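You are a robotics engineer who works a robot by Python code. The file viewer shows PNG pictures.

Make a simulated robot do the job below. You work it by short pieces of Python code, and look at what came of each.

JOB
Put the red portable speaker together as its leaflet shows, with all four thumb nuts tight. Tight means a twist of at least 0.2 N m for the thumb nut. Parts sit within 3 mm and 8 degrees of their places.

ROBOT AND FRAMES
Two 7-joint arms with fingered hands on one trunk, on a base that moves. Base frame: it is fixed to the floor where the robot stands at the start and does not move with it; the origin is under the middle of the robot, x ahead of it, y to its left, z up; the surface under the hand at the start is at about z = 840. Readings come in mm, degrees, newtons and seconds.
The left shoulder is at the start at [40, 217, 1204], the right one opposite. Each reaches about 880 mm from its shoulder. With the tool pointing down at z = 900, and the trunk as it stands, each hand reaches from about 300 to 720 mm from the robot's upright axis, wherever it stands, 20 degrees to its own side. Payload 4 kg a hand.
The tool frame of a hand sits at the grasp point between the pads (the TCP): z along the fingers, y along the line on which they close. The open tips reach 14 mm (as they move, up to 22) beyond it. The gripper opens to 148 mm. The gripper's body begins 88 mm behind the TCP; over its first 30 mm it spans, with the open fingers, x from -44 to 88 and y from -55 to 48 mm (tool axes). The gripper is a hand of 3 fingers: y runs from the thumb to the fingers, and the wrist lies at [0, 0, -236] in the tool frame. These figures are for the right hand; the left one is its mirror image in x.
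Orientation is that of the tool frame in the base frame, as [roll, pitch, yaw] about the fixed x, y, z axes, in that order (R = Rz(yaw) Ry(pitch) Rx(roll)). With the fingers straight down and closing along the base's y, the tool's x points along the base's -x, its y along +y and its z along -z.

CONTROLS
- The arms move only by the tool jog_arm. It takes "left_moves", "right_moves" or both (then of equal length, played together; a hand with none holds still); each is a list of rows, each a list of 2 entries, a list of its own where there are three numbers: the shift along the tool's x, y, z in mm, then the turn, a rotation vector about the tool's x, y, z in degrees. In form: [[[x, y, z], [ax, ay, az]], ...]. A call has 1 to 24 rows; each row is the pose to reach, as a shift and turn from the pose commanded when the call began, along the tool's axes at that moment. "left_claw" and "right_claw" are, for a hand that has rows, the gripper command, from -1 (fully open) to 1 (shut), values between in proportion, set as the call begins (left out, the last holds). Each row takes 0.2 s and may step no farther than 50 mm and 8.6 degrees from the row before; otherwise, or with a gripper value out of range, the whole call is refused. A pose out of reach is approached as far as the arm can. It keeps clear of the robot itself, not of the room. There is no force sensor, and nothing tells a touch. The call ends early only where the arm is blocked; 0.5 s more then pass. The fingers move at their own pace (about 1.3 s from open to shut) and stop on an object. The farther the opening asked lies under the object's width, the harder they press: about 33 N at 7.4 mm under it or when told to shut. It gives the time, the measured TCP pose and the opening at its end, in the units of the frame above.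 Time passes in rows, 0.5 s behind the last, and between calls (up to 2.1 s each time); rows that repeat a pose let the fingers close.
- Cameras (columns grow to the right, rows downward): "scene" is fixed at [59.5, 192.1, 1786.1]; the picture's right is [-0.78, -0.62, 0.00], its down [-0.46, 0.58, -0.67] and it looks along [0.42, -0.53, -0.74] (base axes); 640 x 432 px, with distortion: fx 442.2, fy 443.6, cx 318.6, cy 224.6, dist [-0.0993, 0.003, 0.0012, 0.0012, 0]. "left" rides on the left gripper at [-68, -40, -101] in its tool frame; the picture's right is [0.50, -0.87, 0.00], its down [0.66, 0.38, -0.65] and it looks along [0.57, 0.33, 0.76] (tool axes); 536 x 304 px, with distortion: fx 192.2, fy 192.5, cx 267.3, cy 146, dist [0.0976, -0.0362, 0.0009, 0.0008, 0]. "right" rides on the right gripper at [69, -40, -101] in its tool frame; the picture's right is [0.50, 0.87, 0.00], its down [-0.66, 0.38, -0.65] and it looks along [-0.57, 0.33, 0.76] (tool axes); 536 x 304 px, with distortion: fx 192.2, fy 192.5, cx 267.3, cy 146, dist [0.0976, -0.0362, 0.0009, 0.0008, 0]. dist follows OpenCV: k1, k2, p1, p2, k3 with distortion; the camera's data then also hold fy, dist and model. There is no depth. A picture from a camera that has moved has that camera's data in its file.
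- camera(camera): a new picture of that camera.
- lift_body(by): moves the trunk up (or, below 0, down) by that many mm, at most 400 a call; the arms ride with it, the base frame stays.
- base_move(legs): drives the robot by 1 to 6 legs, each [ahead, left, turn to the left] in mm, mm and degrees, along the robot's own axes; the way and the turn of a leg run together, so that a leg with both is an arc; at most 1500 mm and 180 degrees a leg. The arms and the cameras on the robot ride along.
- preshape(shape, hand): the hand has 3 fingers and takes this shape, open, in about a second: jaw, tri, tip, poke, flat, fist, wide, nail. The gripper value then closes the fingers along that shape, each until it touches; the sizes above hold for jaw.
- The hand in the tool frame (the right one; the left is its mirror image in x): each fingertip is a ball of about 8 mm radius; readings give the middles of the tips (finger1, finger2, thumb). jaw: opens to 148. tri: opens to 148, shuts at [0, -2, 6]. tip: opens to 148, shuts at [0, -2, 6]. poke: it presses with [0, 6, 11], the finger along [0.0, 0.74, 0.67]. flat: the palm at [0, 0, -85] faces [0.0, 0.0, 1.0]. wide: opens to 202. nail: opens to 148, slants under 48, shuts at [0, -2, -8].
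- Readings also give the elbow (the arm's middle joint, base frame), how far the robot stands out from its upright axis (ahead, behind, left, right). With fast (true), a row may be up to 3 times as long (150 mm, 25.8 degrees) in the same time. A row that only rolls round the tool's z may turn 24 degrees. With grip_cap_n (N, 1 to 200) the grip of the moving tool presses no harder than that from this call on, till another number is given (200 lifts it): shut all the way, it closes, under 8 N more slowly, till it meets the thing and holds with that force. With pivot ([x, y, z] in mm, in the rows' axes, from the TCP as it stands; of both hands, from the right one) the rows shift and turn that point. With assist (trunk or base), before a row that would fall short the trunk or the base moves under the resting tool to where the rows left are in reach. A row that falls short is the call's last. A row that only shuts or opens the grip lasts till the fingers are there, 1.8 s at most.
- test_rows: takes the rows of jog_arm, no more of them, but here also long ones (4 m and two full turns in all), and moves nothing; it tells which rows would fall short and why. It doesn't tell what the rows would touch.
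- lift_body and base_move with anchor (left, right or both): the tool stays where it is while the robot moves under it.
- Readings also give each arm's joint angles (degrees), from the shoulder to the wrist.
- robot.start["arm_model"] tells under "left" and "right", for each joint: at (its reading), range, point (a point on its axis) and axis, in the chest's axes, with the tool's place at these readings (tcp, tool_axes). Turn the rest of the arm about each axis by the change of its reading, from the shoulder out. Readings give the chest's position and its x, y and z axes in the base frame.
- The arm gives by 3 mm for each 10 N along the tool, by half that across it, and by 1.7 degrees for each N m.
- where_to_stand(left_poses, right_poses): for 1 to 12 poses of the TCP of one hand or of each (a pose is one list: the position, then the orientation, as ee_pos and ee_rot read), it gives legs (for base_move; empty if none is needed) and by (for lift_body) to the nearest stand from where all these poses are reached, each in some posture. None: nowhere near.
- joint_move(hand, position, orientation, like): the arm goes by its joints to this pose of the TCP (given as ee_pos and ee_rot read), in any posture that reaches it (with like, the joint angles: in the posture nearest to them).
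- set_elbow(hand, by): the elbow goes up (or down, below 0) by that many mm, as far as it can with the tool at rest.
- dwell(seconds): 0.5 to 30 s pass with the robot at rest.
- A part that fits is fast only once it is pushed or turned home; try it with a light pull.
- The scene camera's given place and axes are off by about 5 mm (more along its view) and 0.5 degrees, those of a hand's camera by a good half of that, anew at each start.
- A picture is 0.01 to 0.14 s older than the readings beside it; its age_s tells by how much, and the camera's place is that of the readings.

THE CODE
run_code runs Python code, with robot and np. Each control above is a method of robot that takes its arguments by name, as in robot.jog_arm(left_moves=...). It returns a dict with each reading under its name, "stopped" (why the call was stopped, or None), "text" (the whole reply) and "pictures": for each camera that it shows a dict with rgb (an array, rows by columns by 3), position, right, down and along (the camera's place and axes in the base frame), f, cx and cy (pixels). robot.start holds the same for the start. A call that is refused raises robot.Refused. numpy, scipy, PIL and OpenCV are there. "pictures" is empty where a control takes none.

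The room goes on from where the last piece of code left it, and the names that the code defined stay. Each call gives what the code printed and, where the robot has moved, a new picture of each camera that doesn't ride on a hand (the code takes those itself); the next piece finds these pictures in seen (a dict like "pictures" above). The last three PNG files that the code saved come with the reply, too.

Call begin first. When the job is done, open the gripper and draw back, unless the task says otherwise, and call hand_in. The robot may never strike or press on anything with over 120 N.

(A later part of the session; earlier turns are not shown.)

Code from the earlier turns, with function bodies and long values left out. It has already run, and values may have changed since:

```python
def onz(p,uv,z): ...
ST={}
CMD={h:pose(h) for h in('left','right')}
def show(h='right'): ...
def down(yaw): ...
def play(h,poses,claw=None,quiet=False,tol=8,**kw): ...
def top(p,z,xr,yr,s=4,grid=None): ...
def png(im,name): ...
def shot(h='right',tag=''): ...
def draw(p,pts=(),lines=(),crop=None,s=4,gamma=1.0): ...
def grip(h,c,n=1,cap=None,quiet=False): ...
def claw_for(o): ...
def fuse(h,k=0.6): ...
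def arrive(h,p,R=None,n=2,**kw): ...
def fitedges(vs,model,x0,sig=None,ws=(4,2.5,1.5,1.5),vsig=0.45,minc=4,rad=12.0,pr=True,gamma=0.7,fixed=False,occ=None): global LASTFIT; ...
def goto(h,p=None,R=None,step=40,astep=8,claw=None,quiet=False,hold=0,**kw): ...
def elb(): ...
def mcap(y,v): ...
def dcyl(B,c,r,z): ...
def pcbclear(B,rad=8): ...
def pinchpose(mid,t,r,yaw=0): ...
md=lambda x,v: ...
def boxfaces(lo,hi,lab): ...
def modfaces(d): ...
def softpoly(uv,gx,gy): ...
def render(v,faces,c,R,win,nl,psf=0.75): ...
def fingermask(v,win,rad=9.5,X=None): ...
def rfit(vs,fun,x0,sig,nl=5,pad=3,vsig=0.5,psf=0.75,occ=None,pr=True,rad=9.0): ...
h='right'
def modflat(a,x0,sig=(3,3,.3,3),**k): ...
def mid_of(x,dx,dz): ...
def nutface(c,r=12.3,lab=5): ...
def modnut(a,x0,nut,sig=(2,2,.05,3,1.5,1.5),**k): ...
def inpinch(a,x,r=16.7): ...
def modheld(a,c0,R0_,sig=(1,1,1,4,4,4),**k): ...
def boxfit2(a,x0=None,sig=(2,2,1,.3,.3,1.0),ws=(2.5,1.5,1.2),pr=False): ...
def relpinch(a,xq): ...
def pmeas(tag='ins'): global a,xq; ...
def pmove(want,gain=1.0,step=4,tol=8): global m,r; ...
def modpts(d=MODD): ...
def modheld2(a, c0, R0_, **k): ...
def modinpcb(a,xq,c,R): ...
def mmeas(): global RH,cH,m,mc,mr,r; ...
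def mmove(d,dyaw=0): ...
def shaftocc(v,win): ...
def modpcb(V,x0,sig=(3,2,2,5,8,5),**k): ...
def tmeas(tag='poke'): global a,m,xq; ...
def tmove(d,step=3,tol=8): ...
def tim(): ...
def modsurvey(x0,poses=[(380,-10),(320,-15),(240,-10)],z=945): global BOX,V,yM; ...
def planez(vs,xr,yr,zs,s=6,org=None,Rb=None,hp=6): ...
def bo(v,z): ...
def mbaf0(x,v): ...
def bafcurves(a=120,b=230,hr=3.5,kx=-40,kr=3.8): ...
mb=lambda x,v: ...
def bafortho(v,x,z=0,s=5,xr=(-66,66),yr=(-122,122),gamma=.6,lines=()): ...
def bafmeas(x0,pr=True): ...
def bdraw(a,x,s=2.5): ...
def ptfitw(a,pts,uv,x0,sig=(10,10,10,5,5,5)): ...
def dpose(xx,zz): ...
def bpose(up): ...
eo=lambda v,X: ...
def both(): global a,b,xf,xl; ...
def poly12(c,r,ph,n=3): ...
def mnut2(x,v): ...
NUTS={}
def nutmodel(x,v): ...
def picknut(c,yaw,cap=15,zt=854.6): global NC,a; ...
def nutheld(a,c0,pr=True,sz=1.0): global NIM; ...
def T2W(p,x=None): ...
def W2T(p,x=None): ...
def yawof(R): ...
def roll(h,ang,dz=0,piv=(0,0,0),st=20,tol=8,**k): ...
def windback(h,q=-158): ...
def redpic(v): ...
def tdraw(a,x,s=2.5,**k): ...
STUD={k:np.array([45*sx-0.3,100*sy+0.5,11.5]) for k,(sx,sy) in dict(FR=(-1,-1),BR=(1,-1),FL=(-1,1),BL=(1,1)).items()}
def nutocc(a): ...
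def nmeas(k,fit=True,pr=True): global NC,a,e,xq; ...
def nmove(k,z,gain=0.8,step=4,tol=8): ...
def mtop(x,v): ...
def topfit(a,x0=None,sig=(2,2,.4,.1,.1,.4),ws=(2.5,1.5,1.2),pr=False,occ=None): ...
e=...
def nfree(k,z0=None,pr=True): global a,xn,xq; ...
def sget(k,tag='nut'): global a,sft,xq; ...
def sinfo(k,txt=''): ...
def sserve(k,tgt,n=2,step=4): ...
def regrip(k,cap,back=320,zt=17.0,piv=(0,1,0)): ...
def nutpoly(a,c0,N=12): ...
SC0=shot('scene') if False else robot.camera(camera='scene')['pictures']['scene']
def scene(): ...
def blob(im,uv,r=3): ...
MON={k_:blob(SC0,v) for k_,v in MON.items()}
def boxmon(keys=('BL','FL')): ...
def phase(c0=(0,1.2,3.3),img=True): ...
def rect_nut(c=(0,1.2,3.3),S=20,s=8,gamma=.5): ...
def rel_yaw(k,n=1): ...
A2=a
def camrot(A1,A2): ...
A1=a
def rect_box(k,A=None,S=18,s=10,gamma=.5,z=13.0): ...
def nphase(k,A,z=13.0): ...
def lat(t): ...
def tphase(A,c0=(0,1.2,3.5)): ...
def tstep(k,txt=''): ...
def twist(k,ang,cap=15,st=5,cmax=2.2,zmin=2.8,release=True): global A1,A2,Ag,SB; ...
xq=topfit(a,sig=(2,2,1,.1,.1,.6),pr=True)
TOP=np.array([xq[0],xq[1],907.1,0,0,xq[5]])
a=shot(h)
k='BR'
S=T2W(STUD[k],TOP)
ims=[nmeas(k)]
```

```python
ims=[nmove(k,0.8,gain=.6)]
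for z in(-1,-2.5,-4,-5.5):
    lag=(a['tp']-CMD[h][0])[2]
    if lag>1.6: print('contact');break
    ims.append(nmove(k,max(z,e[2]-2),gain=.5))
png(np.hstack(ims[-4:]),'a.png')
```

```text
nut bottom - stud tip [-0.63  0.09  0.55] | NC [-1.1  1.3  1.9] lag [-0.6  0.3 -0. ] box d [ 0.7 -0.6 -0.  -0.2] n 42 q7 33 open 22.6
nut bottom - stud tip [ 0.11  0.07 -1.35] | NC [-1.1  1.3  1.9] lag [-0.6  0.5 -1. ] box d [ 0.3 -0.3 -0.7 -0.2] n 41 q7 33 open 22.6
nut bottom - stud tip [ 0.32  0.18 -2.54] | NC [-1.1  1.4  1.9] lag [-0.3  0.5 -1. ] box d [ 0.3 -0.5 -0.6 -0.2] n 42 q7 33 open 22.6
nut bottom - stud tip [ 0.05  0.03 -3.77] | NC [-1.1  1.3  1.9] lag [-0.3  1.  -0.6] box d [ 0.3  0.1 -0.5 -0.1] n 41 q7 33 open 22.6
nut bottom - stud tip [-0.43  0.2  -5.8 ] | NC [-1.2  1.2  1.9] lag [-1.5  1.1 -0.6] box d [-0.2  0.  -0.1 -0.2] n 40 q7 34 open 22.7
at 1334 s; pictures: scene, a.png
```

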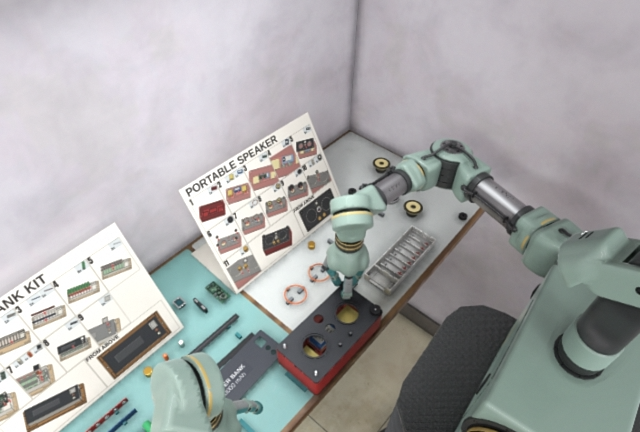

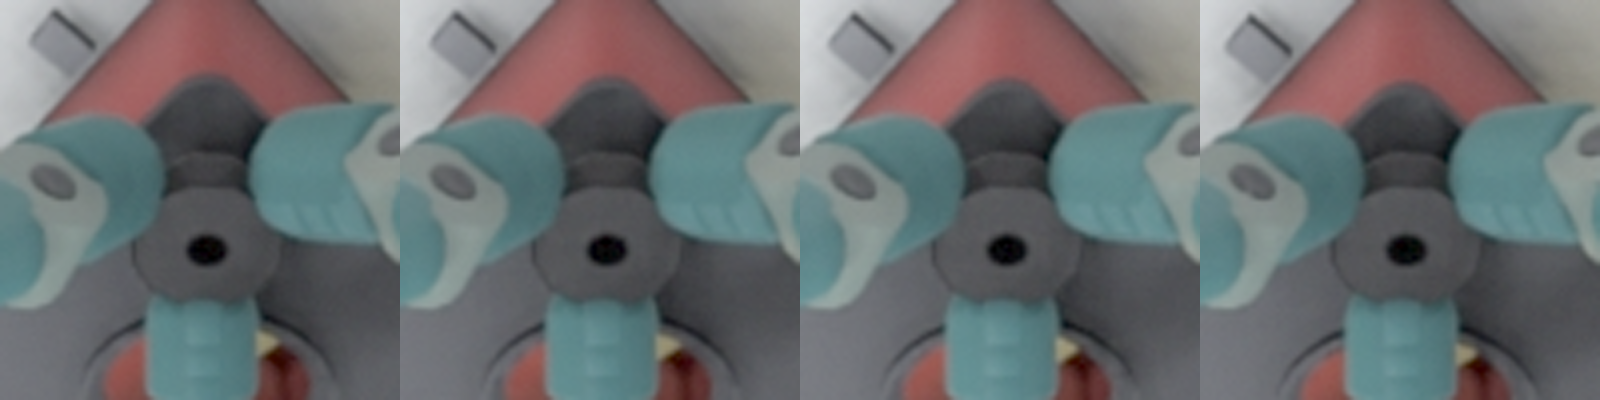

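```python
nmove(k,-8,gain=.3)
def rewind(k,zt,q=-152,piv=(0,1,0)):
    play(h,[CMD[h]]*3,claw=claw_for(34),quiet=True,tol=20)
    goto(h,CMD[h][0]+[0,0,3],quiet=True)
    for i in range(3):
        d=(q-ST[h+'_joint angles'][6])
        if abs(d)<8: break
        roll(h,d*(1.05 if abs(d)>60 else 1),piv=piv,st=23)
    goto(h,CMD[h][0]+[0,0,-2],quiet=True)
    sserve(k,[-0.3,1.2,zt],n=3)
def stroke(k,ang=320,cap=5,dz=-0.8,n=4):
    grip(h,1,n=4,cap=cap,quiet=True);tstep(k,'grip');ims=[draw(a,crop=(228,80,308,160),s=4,gamma=.55)]
    for j in range(n):
        roll(h,ang/n,dz=dz/n,piv=[-0.3,1.2,0],st=15);tstep(k,'turn')
    return ims+[draw(a,crop=(228,80,308,160),s=4,gamma=.55)]
rewind(k,17.5);tstep(k,'open');show(h)
png(draw(a,s=2),'a.png');png(draw(a,crop=(228,80,308,160),s=8,gamma=.55),'b.png')
```

```text
nut bottom - stud tip [ 0.12  0.08 -6.6 ] | NC [-1.3  1.2  1.9] lag [-0.6  0.4  0.6] box d [ 0.1 -0.4 -0.3 -0.2] n 41 q7 33 open 22.7
open yaw 115 abs 9.3 (0.05) yawlag -0.0 c [-1.7  2.4] foot z 17.5 tips z [6.1 6.4 5.7] lat [ 0.  -0.6 -0.4] open 34.8 lag [-0.1 -0.4  0.5] box [ 0.3  0.3 -0. ]
t=1341.0 right pos [ 368.7 -312.9  924.5] rot [-179.9    0.3  114.5] open 34.8 q [ 103.   26. -110.  109. -109.   87. -149.] elb [ 291. -571. 1242.] stopped None
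at 1341 s; pictures: scene, a.png, b.png
```

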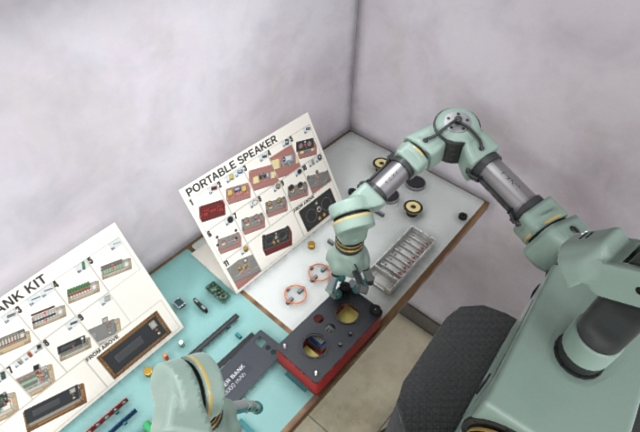

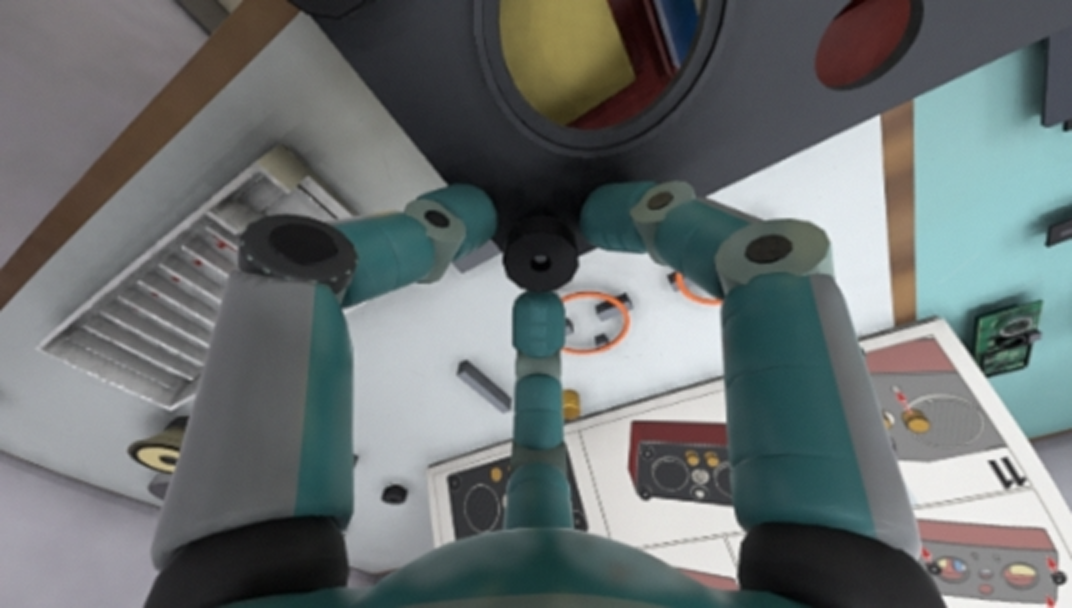

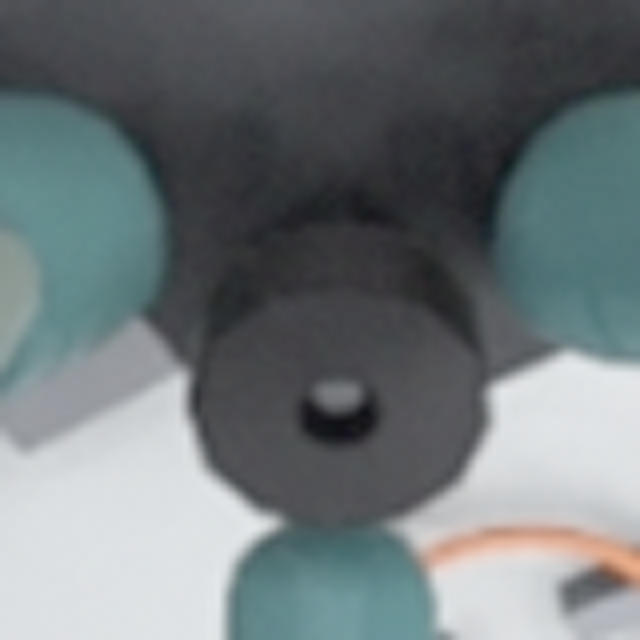

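```python
ims=stroke(k,320,cap=6)
rewind(k,17.0);ims+=stroke(k,320,cap=6)[1:]
rewind(k,16.6);ims+=stroke(k,320,cap=6,dz=-.5)[1:]
png(np.hstack(ims),'a.png');show(h)
```

```text
grip yaw 115 abs 10.9 (0.06) yawlag -0.0 c [-1.8  2.3] foot z 17.2 tips z [4.8 6.4 4.9] lat [-0.6  0.4  0.6] open 23.5 lag [-0.1 -0.4  0.3] box [ 0.3  0.2 -0.1]
turn yaw 35 abs 23.6 (0.06) yawlag -0.1 c [-1.8  2.4] foot z 16.9 tips z [6.2 6.4 4.9] lat [-0.3  0.4  0.6] open 23.1 lag [ 0.2 -0.2 -0.2] box [ 1.3  0.2 -0.4]
turn yaw -45 abs 14.0 (0.06) yawlag -0.1 c [-1.8  2.4] foot z 16.7 tips z [4.9 6.2 5.9] lat [-0.6 -0.4 -0.6] open 23.3 lag [-0.8 -0.4 -0.1] box [-0.1 -0.7 -0.2]
turn yaw -125 abs 2.5 (0.05) yawlag -0.0 c [-1.5  1.8] foot z 16.5 tips z [4.9 4.7 5. ] lat [-0.6 -0.1  0.6] open 23.9 lag [-0.2 -0.3 -0. ] box [ 0.1 -0.1 -0.3]
turn yaw 155 abs 18.8 (0.07) yawlag -0.0 c [-1.2  1.2] foot z 16.0 tips z [4.2 5.8 5. ] lat [ 0.9 -0.2  0.6] open 23.9 lag [-0.5  0.1 -0.8] box [-0.7 -0.2 -0.1]
grip yaw 118 abs 17.8 (0.07) yawlag 0.0 c [-1.2  2.1] foot z 16.6 tips z [5.6 5.9 5.1] lat [ 1.1 -0.4  0.2] open 22.3 lag [ 0.2  0.1 -1.1] box [ 0.2 -0.1 -0.3]
turn yaw 38 abs 4.4 (0.04) yawlag 0.1 c [-0.   1.4] foot z 16.3 tips z [5.5 5.9 5.1] lat [-0.4 -0.4  0.2] open 22.2 lag [-0.3 -0.9 -0.8] box [ 1.  -0.4 -0.5]
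turn yaw -42 abs 25.9 (0.07) yawlag -0.0 c [-0.9  1.2] foot z 16.5 tips z [5.1 5.3 5.1] lat [0.3 1.1 0.2] open 22.3 lag [-0.   0.  -0.5] box [ 0.4 -0.8 -0.4]
turn yaw -122 abs 16.9 (0.09) yawlag 0.0 c [-1.5  1.4] foot z 16.6 tips z [4.6 5.3 5.1] lat [1.2 1.1 0.2] open 22.3 lag [-0.8  0.2 -0. ] box [-0.9 -0.5 -0.4]
turn yaw 158 abs 2.2 (0.06) yawlag 0.0 c [-0.1  1.6] foot z 15.7 tips z [6.7 6.1 5.1] lat [-1.2 -0.4  0.2] open 22.0 lag [ 0.6 -0.2 -1. ] box [-0.3 -0.5 -0.3]
grip yaw 112 abs 2.1 (0.05) yawlag 0.0 c [-0.7  2.6] foot z 16.3 tips z [6.1 5.7 4.6] lat [0.3 0.4 0.2] open 21.6 lag [-0.8  0.3 -0.7] box [-0.2  0.1 -0.4]
turn yaw 32 abs 20.0 (0.08) yawlag 0.1 c [-0.9  1.6] foot z 15.9 tips z [6.1 5.3 4.6] lat [ 0.3 -0.2  0.2] open 21.6 lag [ 0.1 -0.6  0.3] box [ 0.6 -0.9 -0.8]
turn yaw -48 abs 8.4 (0.05) yawlag -0.1 c [-0.9  2.1] foot z 15.9 tips z [6.1 5.2 4.6] lat [ 0.3 -1.   0.2] open 22.1 lag [ 0.1 -0.1 -0.1] box [-0.1 -1.2 -0.7]
turn yaw -128 abs 0.6 (0.04) yawlag -0.1 c [-1.   1.3] foot z 15.9 tips z [6.1 5.2 4.6] lat [ 0.3 -1.   0.2] open 22.2 lag [-1.2 -0.1 -0.6] box [-1.5 -0.1 -0.6]
turn yaw 152 abs 18.6 (0.05) yawlag -0.2 c [-1.   1.6] foot z 16.1 tips z [6.1 5.4 5.3] lat [ 0.3 -0.4  0.1] open 21.4 lag [-1.5  0.9 -0.4] box [-1.2  0.2 -0.9]
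t=1381.1 right pos [ 365.9 -313.   922.6] rot [-179.9   -0.1  151.5] open 21.4 q [  77.   27.  -75.  109. -144.  128.  153.] elb [ 287. -580. 1106.] stopped None
at 1381 s; pictures: scene, a.png
```

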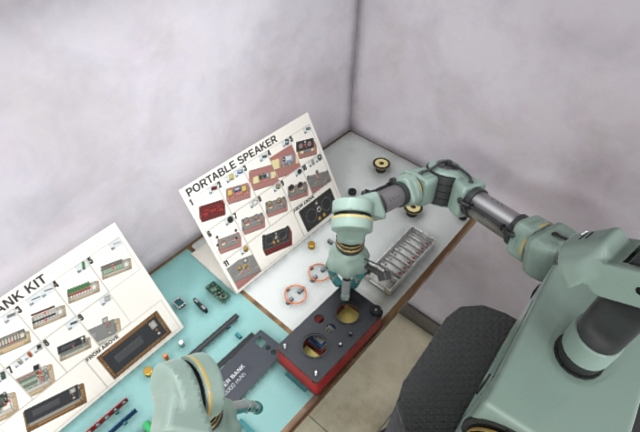

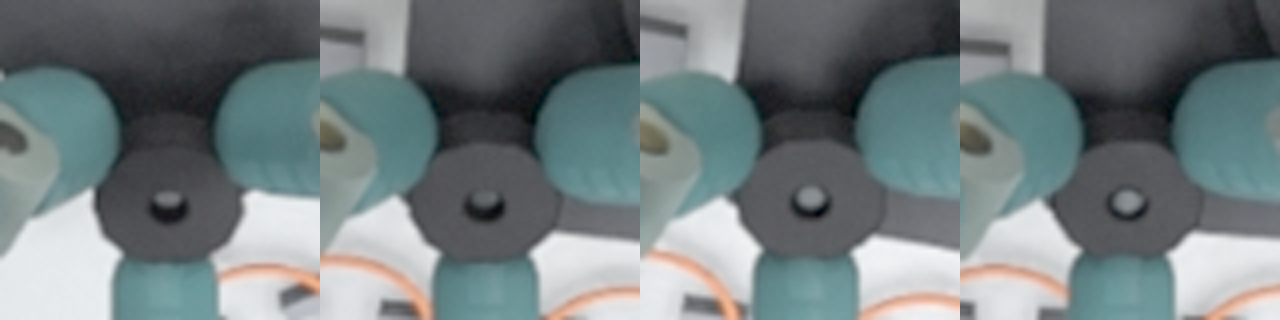

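```python
def tighten(k,cap=22,pre=120,st=8,goal=0.7,maxang=320,cmax=2.4,zmin=2.8):
    global A1,A2,Ag,SB
    grip(h,1,n=3,cap=6,quiet=True);grip(h,1,n=2,cap=cap,quiet=True)
    r0=tstep(k,'grip');Ag=a;done=0;yl=[];base=[r0['yl']]
    while done<maxang and ST[h+'_joint angles'][6]<160:
        d=30 if done<pre else st
        roll(h,d,piv=[-0.3,1.2,0],st=10,tol=20);done+=d;r=tstep(k,'%4d'%done);yl.append(r['yl'])
        if done<=min(pre,60): base.append(r['yl'])
        if r['s'][2]>16.6: goto(h,CMD[h][0]+[0,0,-0.4],quiet=True)
        if np.linalg.norm((r['c']-r0['c'])[:2])>cmax or r['tz'].min()<zmin or np.abs(lat(a['tips'])).max()>5.5: print('stop: grip shifting');break
        if len(yl)>1 and np.mean(yl[-2:])-np.mean(base)>=goal: print('goal');break
    A1=a;ims=[rect_nut()]
    play(h,[CMD[h]]*3,claw=claw_for(34),quiet=True,tol=20)
    tstep(k,'open');A2=a;c=camrot(A1,A2);ims.append(rect_nut());SB=c[0][2]/1.7
    print('turned',done,'springback',np.array2string(c[0],precision=2),'n',c[2],'-> N m %.2f'%SB)
    return ims
rewind(k,16.0)
png(np.hstack(tighten(k)),'a.png')
```

```text
grip yaw 112 abs 13.7 (0.00) yawlag -0.1 c [1.  0.4] foot z 15.3 tips z [5.7 5.3 4.5] lat [ 0.2 -1.  -0.2] open 21.5 lag [-0.3 -0.7 -0.4] box [-0.7 -0.8 -0.4]
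  30 yaw 82 abs 18.2 (0.02) yawlag 0.0 c [-0.1  0.6] foot z 15.7 tips z [5.7 5.3 4.5] lat [ 0.2 -1.  -0.2] open 21.5 lag [-0.1 -0.6 -0.1] box [-0.1 -0.8 -0.7]
  60 yaw 52 abs 16.3 (0.08) yawlag 0.1 c [0.5 0.7] foot z 15.3 tips z [5.7 5.3 4.5] lat [ 0.2 -1.  -0.2] open 21.5 lag [-0.5 -0.4 -0.7] box [-0.9 -0.6 -0.1]
  90 yaw 22 abs 20.0 (0.04) yawlag -0.2 c [-0.6  1. ] foot z 15.5 tips z [5.7 4.6 4.4] lat [ 0.2  1.  -0.5] open 21.6 lag [-0.2 -0.7 -0.4] box [-0.1 -1.  -0.9]
 120 yaw -8 abs 21.5 (0.08) yawlag 0.0 c [-0.2  1.4] foot z 15.7 tips z [5.7 5.7 4.4] lat [ 0.2 -0.2 -0.5] open 21.5 lag [-0.3  0.5 -0.8] box [-0.9  0.2 -0.7]
 128 yaw -16 abs 28.2 (0.07) yawlag -0.1 c [-0.4  1.7] foot z 15.8 tips z [5.7 4.3 4.4] lat [ 0.2 -0.6 -0.5] open 21.5 lag [-0.6 -0.  -1. ] box [-1.3 -0.3 -0.7]
 136 yaw -24 abs 5.1 (0.06) yawlag 0.2 c [-0.4  1.6] foot z 16.0 tips z [5.7 4.3 4.4] lat [ 0.2 -0.6 -0.5] open 21.3 lag [-1.5  0.3 -0.3] box [-2.7 -0.1 -0.4]
 144 yaw -32 abs 13.2 (0.03) yawlag -0.0 c [-0.3  2.2] foot z 16.1 tips z [5.7 4.3 4.4] lat [ 0.2 -0.6 -0.5] open 21.3 lag [-2.4  0.3  0.2] box [-3.4  0.  -0.7]
 152 yaw -40 abs 21.8 (0.06) yawlag 0.1 c [-0.1  0.8] foot z 15.7 tips z [5.7 4.3 4.4] lat [ 0.2 -0.6 -0.5] open 21.3 lag [-2.   0.6 -0.1] box [-2.6 -0.2 -0.6]
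 160 yaw -48 abs 27.4 (0.07) yawlag 0.3 c [-1.   1.8] foot z 16.4 tips z [5.7 4.3 4.4] lat [ 0.2 -0.6 -0.5] open 21.3 lag [-2.   0.7 -0.4] box [-1.3  0.2  0.3]
stop: grip shifting
open yaw -48 abs 28.0 (0.03) yawlag 0.4 c [-0.8  2.1] foot z 16.1 tips z [6.2 6.4 4.8] lat [ 0.3  0.4 -0.2] open 35.1 lag [-1.7  0.6  0.1] box [-0.2  0.4 -0.4]
turned 160 springback [ 0.    0.   -0.03  0.24 -0.24 -0.41] n 121 -> N m -0.02
at 1404 s; pictures: scene, a.png
```

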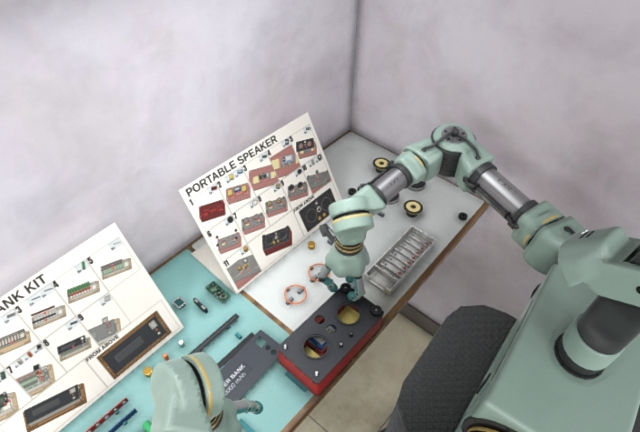

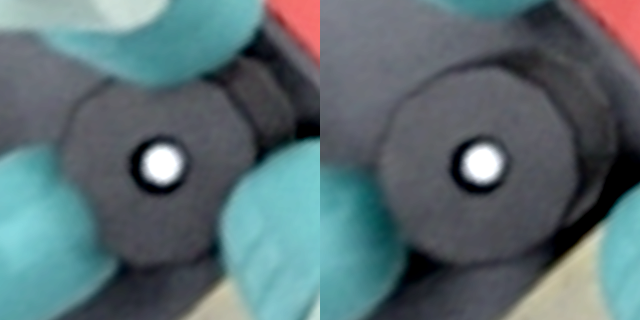

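```python
def tstep(k,txt=''):
    s=sget(k);ph,q,c=tphase(a,(0,1.2,3.0));y=yawof(a['cmd'][1])
    r=dict(ab=(ph-y)%30,c=c,s=s,tz=a['tips'][:,2],yl=(yawof(a['tR'])-y+180)%360-180)
    print(txt,'yaw %.0f abs %.1f tool %.1f (%.2f) yawlag %.1f'%(y,r['ab'],ph,q,r['yl']),'c',c[:2].round(1),'foot z %.1f'%s[2],'tips z',r['tz'],'lat',lat(a['tips']).round(1),'open',a['opening'],'lag',(a['tp']-CMD[h][0]).round(1),'box',(xq-TOP)[[0,1,5]].round(1))
    return r
sserve(k,[-0.3,1.2,15.9],n=2)
png(np.hstack(tighten(k,pre=0,st=9)),'a.png')
```

```text
grip yaw -48 abs 5.6 tool 17.1 (0.04) yawlag 0.3 c [-1.   0.7] foot z 16.3 tips z [5.4 5.8 4.9] lat [-0.1 -0.9 -0.4] open 22.2 lag [-0.7 -0.7 -0.1] box [-2.  -1.3 -0.5]
   9 yaw -57 abs 28.1 tool 0.6 (0.08) yawlag -0.1 c [-0.9  0.8] foot z 15.7 tips z [4.9 5.  4.2] lat [-1.9 -2.1  0.1] open 21.8 lag [-1.2  0.6  0.4] box [-2.  -0.4 -0.1]
  18 yaw -66 abs 4.7 tool 28.3 (0.09) yawlag 0.2 c [-1.5  0.4] foot z 15.6 tips z [4.6 4.9 4.2] lat [-1.9 -3.9  0.1] open 21.8 lag [-1.6 -0.9  0.6] box [-0.7 -1.3  0.5]
  27 yaw -75 abs 15.5 tool 0.1 (0.07) yawlag 0.3 c [-1.7  0.7] foot z 16.2 tips z [4.9 6.2 4.2] lat [-0.8 -1.8  0.1] open 21.8 lag [-1.6 -1.4  0.2] box [-1.4 -1.3  0.6]
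  36 yaw -84 abs 28.5 tool 4.0 (0.07) yawlag 0.5 c [-2.2  0.8] foot z 16.4 tips z [4.8 5.8 4.2] lat [-0.2 -1.6  0.1] open 21.8 lag [-1.1 -1.4  0.6] box [-2.9 -0.8 -0.2]
  45 yaw -93 abs 8.3 tool 4.9 (0.06) yawlag 0.0 c [-2.3  0.9] foot z 16.4 tips z [5.  5.8 4.2] lat [ 1.  -1.6  0.1] open 21.7 lag [ 0.2 -0.3 -0.3] box [-1.8  0.  -0. ]
  54 yaw -102 abs 15.7 tool 3.2 (0.08) yawlag 0.4 c [-2.3  0. ] foot z 16.4 tips z [5.  5.8 4.2] lat [ 1.  -1.6  0.1] open 21.8 lag [-0.8 -0.7 -0.5] box [-1.9 -0.2 -0.5]
  63 yaw -111 abs 25.1 tool 3.6 (0.09) yawlag 0.4 c [-1.6 -0.5] foot z 15.8 tips z [5.  5.5 4.2] lat [ 1.  -0.7  0.1] open 21.8 lag [-0.8 -1.  -0.3] box [ 0.  -1.1 -1. ]
  72 yaw -120 abs 2.2 tool 1.7 (0.02) yawlag 0.3 c [-1.9  1.3] foot z 16.0 tips z [5.  6.3 4.2] lat [ 1.  -1.7  0.1] open 21.8 lag [-0.8 -0.3 -1.2] box [-0.4 -0.3 -0.5]
  81 yaw -129 abs 6.6 tool 27.2 (0.01) yawlag 0.1 c [0.4 1.5] foot z 17.8 tips z [-2.9 -2.1  2. ] lat [8.1 7.4 0.4] open 17.4 lag [-0.2 -0.4  0.4] box [-0.3  1.4  0.2]
stop: grip shifting
open yaw -129 abs 13.8 tool 4.3 (0.10) yawlag -0.1 c [0.7 0.7] foot z 19.3 tips z [4.9 6.5 6.7] lat [-1.2  0.4 -0.2] open 34.4 lag [1.9 3.  3.9] box [-2.3 -1.3 -0. ]
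turned 81 springback [-0.24 -0.33  0.09 -2.42  0.6  -4.8 ] n 53 -> N m 0.05
at 1417 s; pictures: scene, a.png
```

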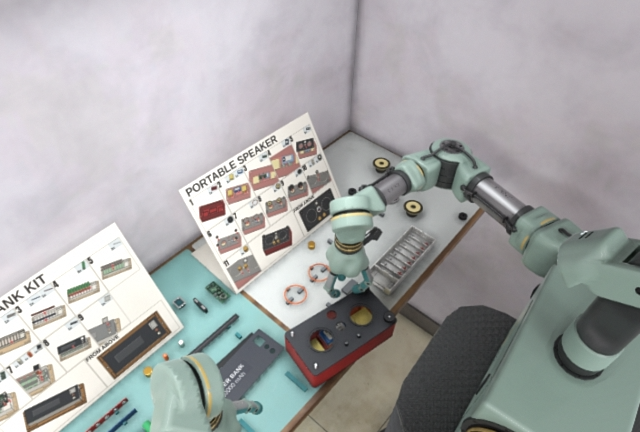

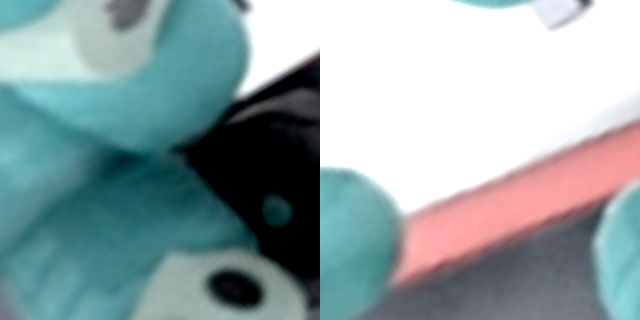

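```python
a=shot(h);s=scene()
png(draw(s,crop=(240,250,430,420),s=5),'a.png');png(np.vstack([draw(A1,s=2),draw(a,s=2)]),'b.png');print(a['tips'],a['tp'],CMD[h][0])
```

```text
[[ 22.2  11.4   4.9]
 [-21.4  11.9   6.5]
 [ -0.2 -24.6   6.7]] [ 370.2 -311.7  926.9] [ 368.3 -314.8  923. ]
at 1417 s; pictures: a.png, b.png
```

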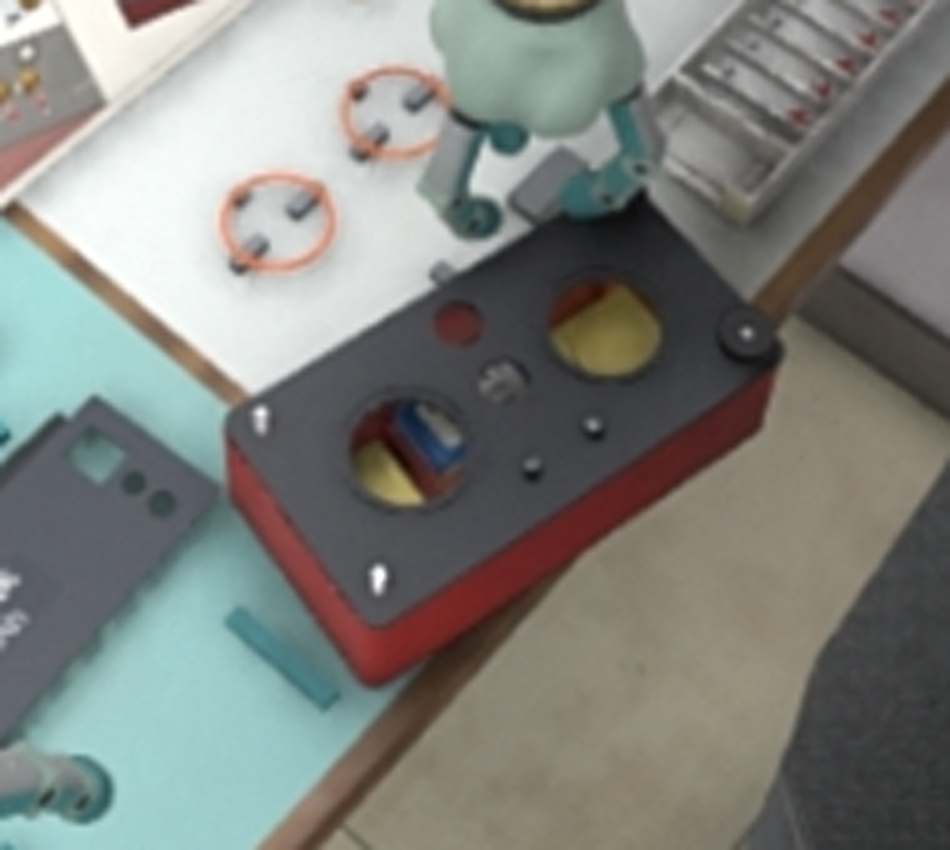

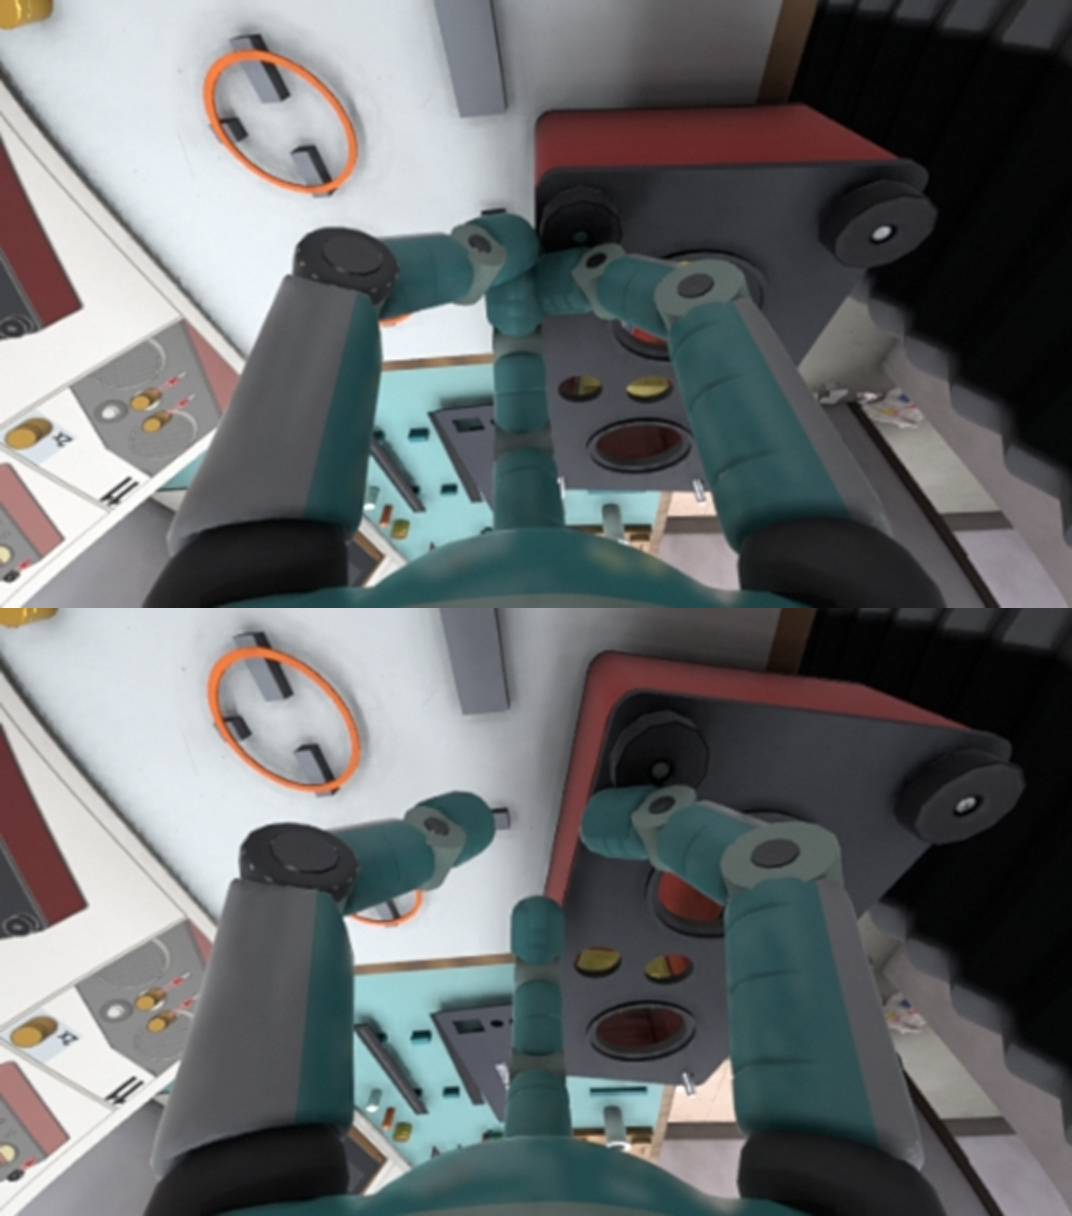

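```python
def spx(u,v): return np.array([240+(u+.5)/5-.5,250+(v+.5)/5-.5])
pts={'BL':spx(261,413),'FL':spx(379,572),'FR':spx(746,333)}
ref={k_:onz(SC0,MON[k_],917) for k_ in('BL','FL')};print(ref,T2W(STUD['BL'],np.array([324.5,-222.2,907.2,0,0,-2.6])),T2W(STUD['FL'],np.array([324.5,-222.2,907.2,0,0,-2.6])))
W={k_:onz(s,v,918.6) for k_,v in pts.items()};print(W)
d=W['FL']-W['FR'];yw=np.degrees(np.arctan2(d[1],d[0]))-90;cen=(W['BL']+W['FR'])/2;print(yw,cen)
TOPold=TOP.copy();TOP=np.array([cen[0],cen[1],907.1,0,0,yw])
xq=fitedges([a,redpic(a)],mtop,TOP,sig=(6,6,2,2,2,3),ws=(7,4,2.5,1.5,1.2),minc=3,fixed=True)[0]
png(tdraw(a,xq,s=2),'a.png')
for sx in(-60,60):
    for sy in(-115,115):
        c=T2W([sx,sy,-68],xq);print(sx,sy,c.round(1),'inside edge by %.1f'%(c[0]-(265.6+0.0578*(c[1]+200))))
print('centre inside edge by',xq[0]-(265.6+0.0578*(xq[1]+200)))
print('tips in box',[W2T(a['tp']+a['tR']@t,xq).round(1) for t in a['tips']])
```

```text
{'BL': array([ 385.4, -121.5,  917. ]), 'FL': array([ 294.8, -118.2,  917. ])} [ 373.7 -123.8  918.7] [ 283.8 -119.7  918.7]
{'BL': array([ 400.4, -144.9,  918.6]), 'FL': array([ 313.9, -119.1,  918.6]), 'FR': array([ 255.2, -310.2,  918.6])}
-17.078814343436903 [ 327.8 -227.5  918.6]
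fit [ 323.13 -226.48  906.04    1.57    0.99  -15.17] sd [0.13 0.18 0.18 0.09 0.21 0.1 ] n 67 med px 0.36
-60 -115 [ 234.4 -319.6  836. ] inside edge by -24.2
-60 115 [294.7 -97.7 842.3] inside edge by 23.2
60 -115 [ 350.2 -351.   833.9] inside edge by 93.4
60 115 [ 410.5 -129.1  840.2] inside edge by 140.8
centre inside edge by 59.05617040149747
tips in box [array([ 47.9, -85. ,  19.1]), array([ 65.5, -45.1,  16.7]), array([ 90. , -79.5,  17.9])]
at 1417 s; pictures: a.png
```

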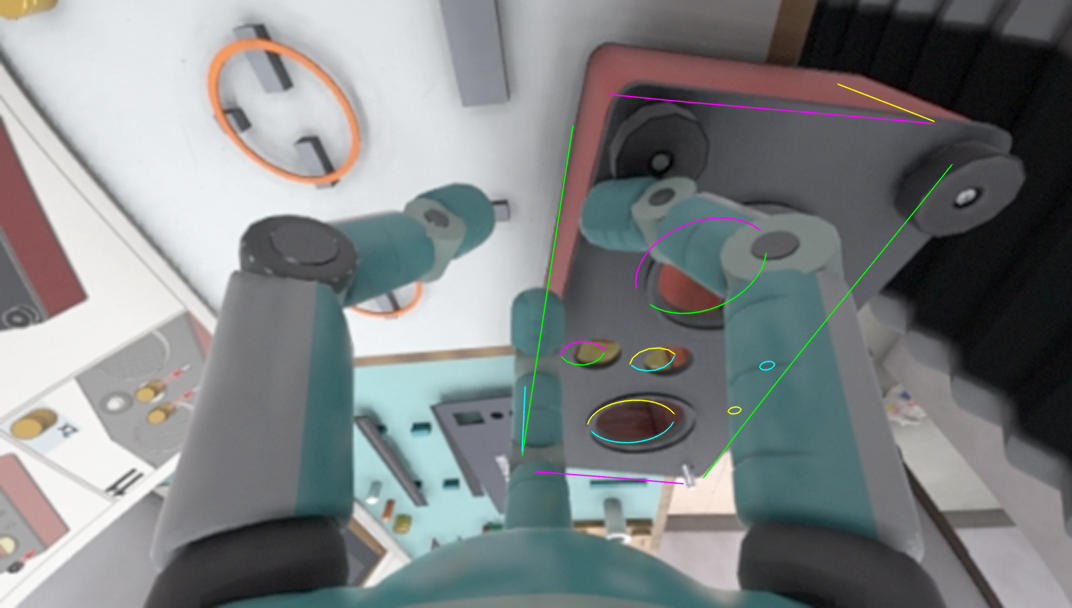

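```python
TOP=np.array([316,-229.5,907.1,0,0,-17])
best=[]
for dx in(-3,0,3):
  for dy in(-3,0,3):
    x=fitedges([a,redpic(a)],mtop,TOP+[dx,dy,0,0,0,0],sig=(6,6,.5,.2,.2,3),ws=(5,3,2,1.2),minc=3,fixed=True,pr=False)[0];best.append((LASTFIT['n'],LASTFIT['med'],x))
for b in best: print(b[0],round(b[1],2),b[2].round(1))
xq=max(best,key=lambda b:b[0]/(b[1]+.1))[2]
xq=fitedges([a,redpic(a)],mtop,xq,sig=(3,3,3,3,3,3),ws=(3,2,1.2),minc=3,fixed=True)[0]
png(tdraw(a,xq,s=2),'a.png')
for sx in(-60,60):
    for sy in(-115,115):
        c=T2W([sx,sy,-68],xq);print(sx,sy,c.round(1),'inside edge by %.1f'%(c[0]-(265.6+0.0578*(c[1]+200))))
print('centre inside edge by',xq[0]-(265.6+0.0578*(xq[1]+200)))
print('tips in box',[W2T(a['tp']+a['tR']@t,xq).round(1) for t in a['tips']])
```

```text
87 0.19 [ 315.8 -232.   908.7    0.1    0.   -17.2]
146 0.19 [ 316.6 -228.5  907.5   -0.1    0.1  -17.2]
146 0.19 [ 316.6 -228.5  907.5   -0.1    0.1  -17.2]
88 0.25 [ 315.8 -233.1  909.1    0.2   -0.1  -17.4]
146 0.19 [ 316.6 -228.5  907.5   -0.1    0.1  -17.2]
146 0.19 [ 316.6 -228.5  907.5   -0.1    0.1  -17.2]
146 0.19 [ 316.6 -228.5  907.5   -0.1    0.1  -17.2]
143 0.17 [ 316.5 -228.5  907.3    0.    -0.1  -17.2]
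143 0.17 [ 316.5 -228.5  907.3    0.    -0.1  -17.2]
fit [ 316.54 -228.51  907.4     0.02   -0.18  -17.19] sd [0.09 0.07 0.11 0.05 0.14 0.05] n 143 med px 0.17
-60 -115 [ 225.4 -320.7  839.2] inside edge by -33.2
-60 115 [ 293.4 -101.   839.2] inside edge by 22.1
60 -115 [ 340.1 -356.2  839.6] inside edge by 83.5
60 115 [ 408.1 -136.4  839.6] inside edge by 138.8
centre inside edge by 52.586928786840474
tips in box [array([ 56.9, -79.9,  14.4]), array([ 73. , -39.3,  12.7]), array([ 98.7, -72.8,  12.5])]
at 1417 s; pictures: a.png
```

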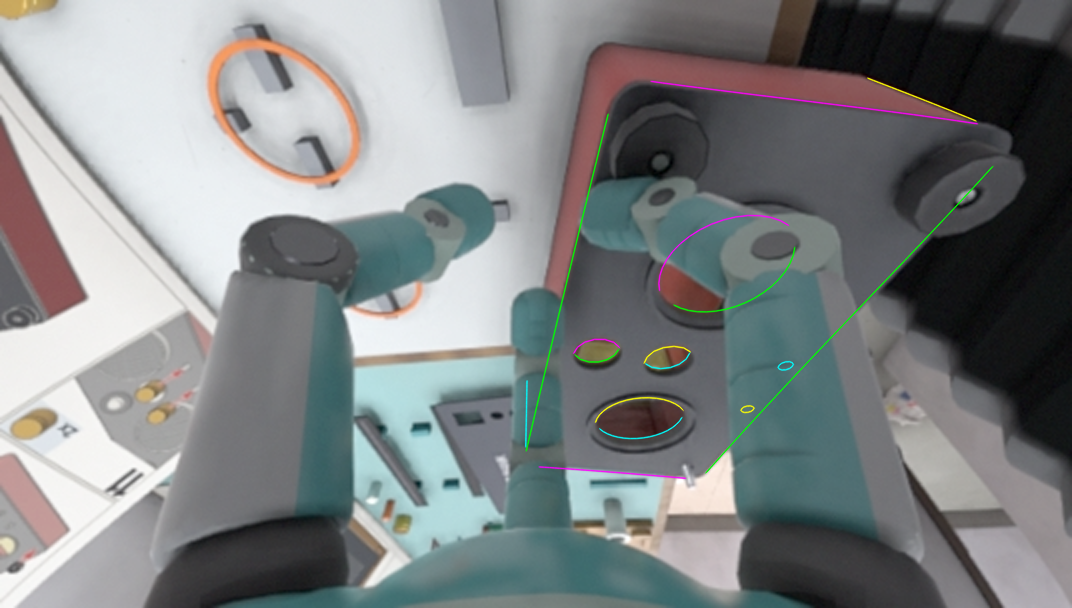

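```python
TOP=np.array([316.5,-228.5,907.1,0,0,-17.2])
goto(h,CMD[h][0]+[0,0,15],step=4,quiet=True,tol=20);goto(h,CMD[h][0]+[0,0,45],step=15)
a=shot(h);xq=topfit(a,sig=(3,3,1,.1,.1,1),ws=(4,2.5,1.5,1.2),pr=True)
png(tdraw(a,xq,s=2),'a.png');png(top(a,845,(230,520),(-420,-100),s=3,grid=20),'b.png')
```

```text
t=1419.1 right pos [ 366.1 -313.6  982.7] rot [-179.9    0.  -129.3] open 33.1 q [  93.   28.  -85.  109. -124.  116.   82.] elb [ 289. -586. 1194.] stopped None
fit [ 313.65 -231.35  905.36    0.      0.03  -17.22] sd [0.16 0.16 0.21 0.08 0.1  0.11] n 87 med px 0.38
at 1419 s; pictures: scene, a.png, b.png
```

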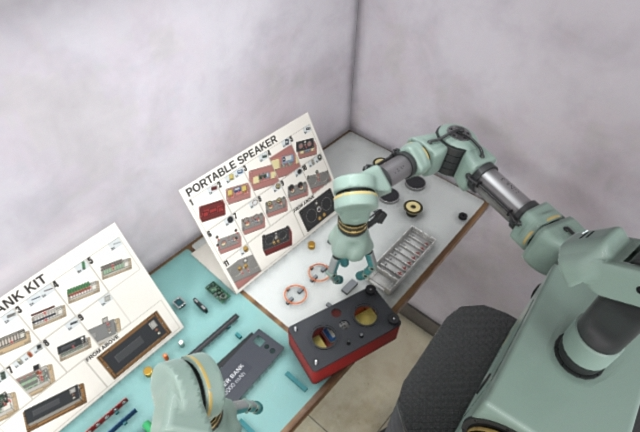

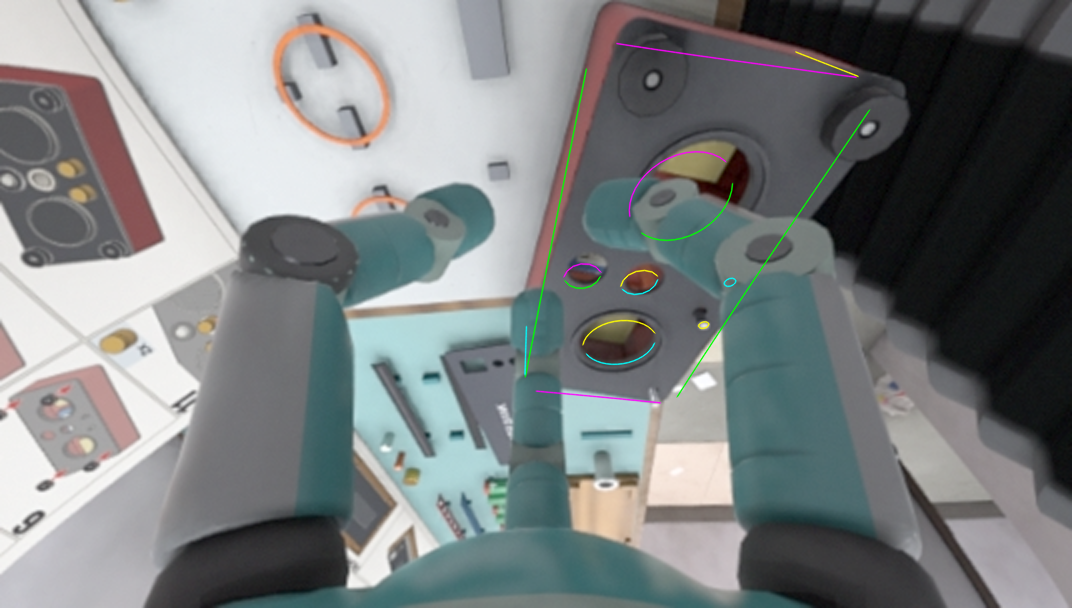

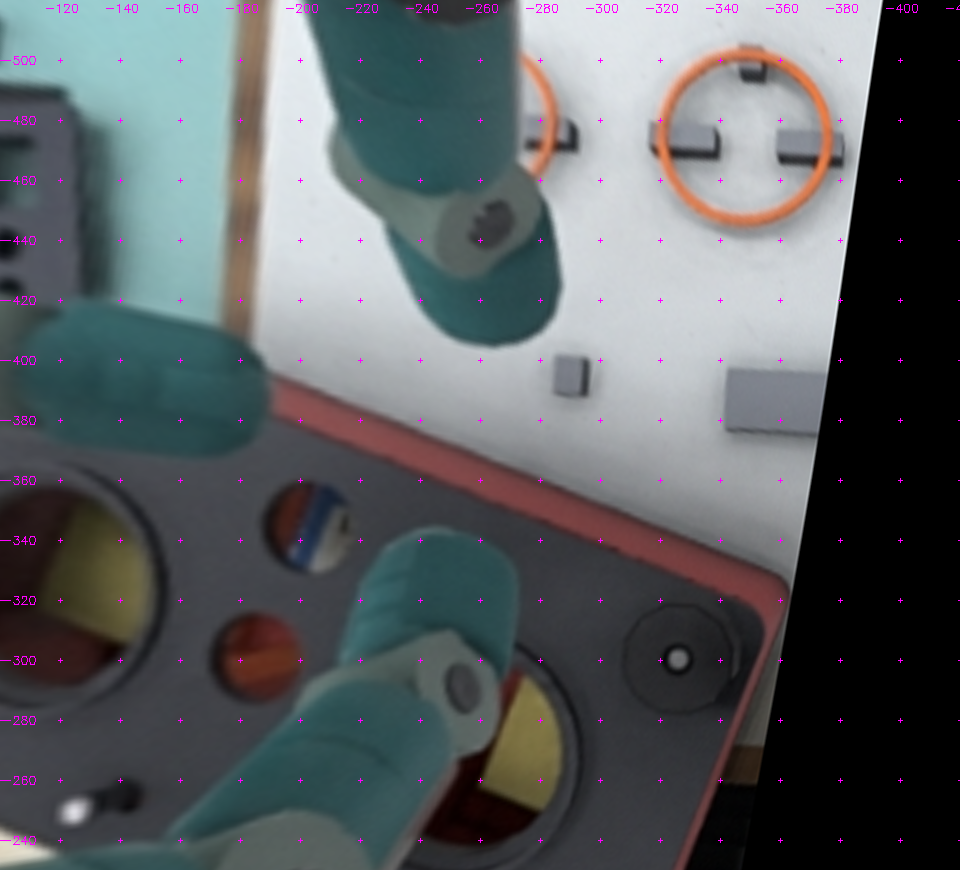

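```python
def refit(a,x0,dxs=(-6,0,6),dys=(-6,0,6),dts=(-4,0,4)):
    global TOP
    best=[];keep=TOP.copy()
    for dx in dxs:
      for dy in dys:
        for dt in dts:
          TOP=np.array(x0,float)+[dx,dy,0,0,0,dt]
          x=fitedges([a,redpic(a)],mtop,TOP,sig=(6,6,.5,.2,.2,3),ws=(5,3,2,1.2),minc=3,fixed=True,pr=False)[0];best.append((LASTFIT['n'],LASTFIT['med'],x))
    best.sort(key=lambda b:-b[0]/(b[1]+.1));TOP=keep
    for b in best[:3]: print(b[0],round(b[1],2),b[2].round(1))
    return best[0][2]
def edgeinfo(x):
    print('corners inside edge by',[round(c[0]-(265.6+0.0578*(c[1]+200))) for c in [T2W([sx,sy,-68],x) for sx in(-60,60) for sy in(-115,115)]],'centre',round(x[0]-(265.6+0.0578*(x[1]+200))))
xq=refit(a,[310,-233,907.1,0,0,-20]);edgeinfo(xq);png(tdraw(a,xq,s=2),'a.png')
```

```text
171 0.16 [ 311.6 -236.6  907.3   -0.2    0.1  -21.7]
168 0.16 [ 311.6 -236.7  907.4   -0.2    0.1  -21.8]
169 0.16 [ 311.6 -236.7  907.3   -0.2    0.1  -21.7]
corners inside edge by [-45, 27, 69, 141] centre 48
at 1419 s; pictures: a.png
```

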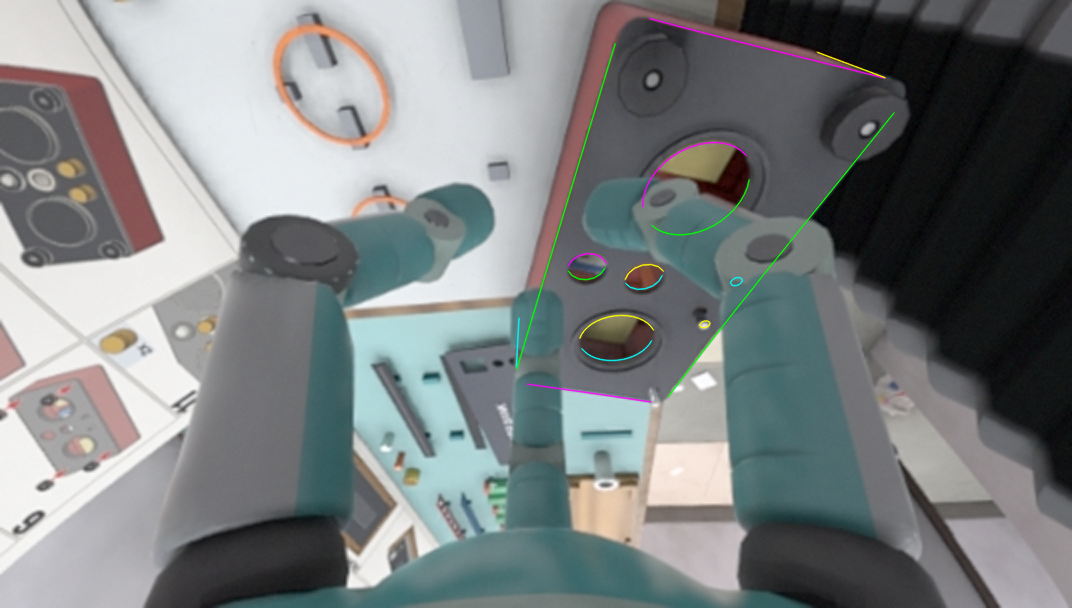

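```python
TOP=np.array([311.6,-236.7,907.1,0,0,-21.7]);k='BR';S=T2W(STUD[k]*[1,1,0],TOP);print(S)
fuse(h,.8);grip(h,claw_for(40),n=2,quiet=True)
goto(h,S+[0,0,50],down(-105),quiet=True,step=20)
sserve(k,[-0.3,1.2,40],n=2,step=8);sserve(k,[-0.3,1.2,24],n=2,step=6);sserve(k,[-0.3,1.2,16.5],n=3)
tstep(k,'open')
grip(h,claw_for(19),n=4,cap=12,quiet=True);tstep(k,'caged');print(a['tips'])
png(tdraw(a,xq,s=2),'a.png')
```

```text
[ 316.3 -345.7  907.1]
open yaw -105 abs 19.2 tool 4.2 (0.06) yawlag -0.1 c [-0.9  0.2] foot z 16.7 tips z [6.2 6.1 6.4] lat [ 0.2  0.3 -0.5] open 38.5 lag [ 1.7 -0.8 -0.6] box [ 1.2  0.  -0.1]
caged yaw -105 abs 21.4 tool 6.4 (0.03) yawlag -0.1 c [-1.   0.3] foot z 16.3 tips z [4.2 6.1 4.9] lat [-0.2 -0.6  0. ] open 23.8 lag [ 1.7 -0.8 -1. ] box [ 1.3  0.1 -0.1]
[[ 14.7   8.3   4.2]
 [-16.1  10.    6.1]
 [  0.  -19.    4.9]]
at 1427 s; pictures: scene, a.png
```

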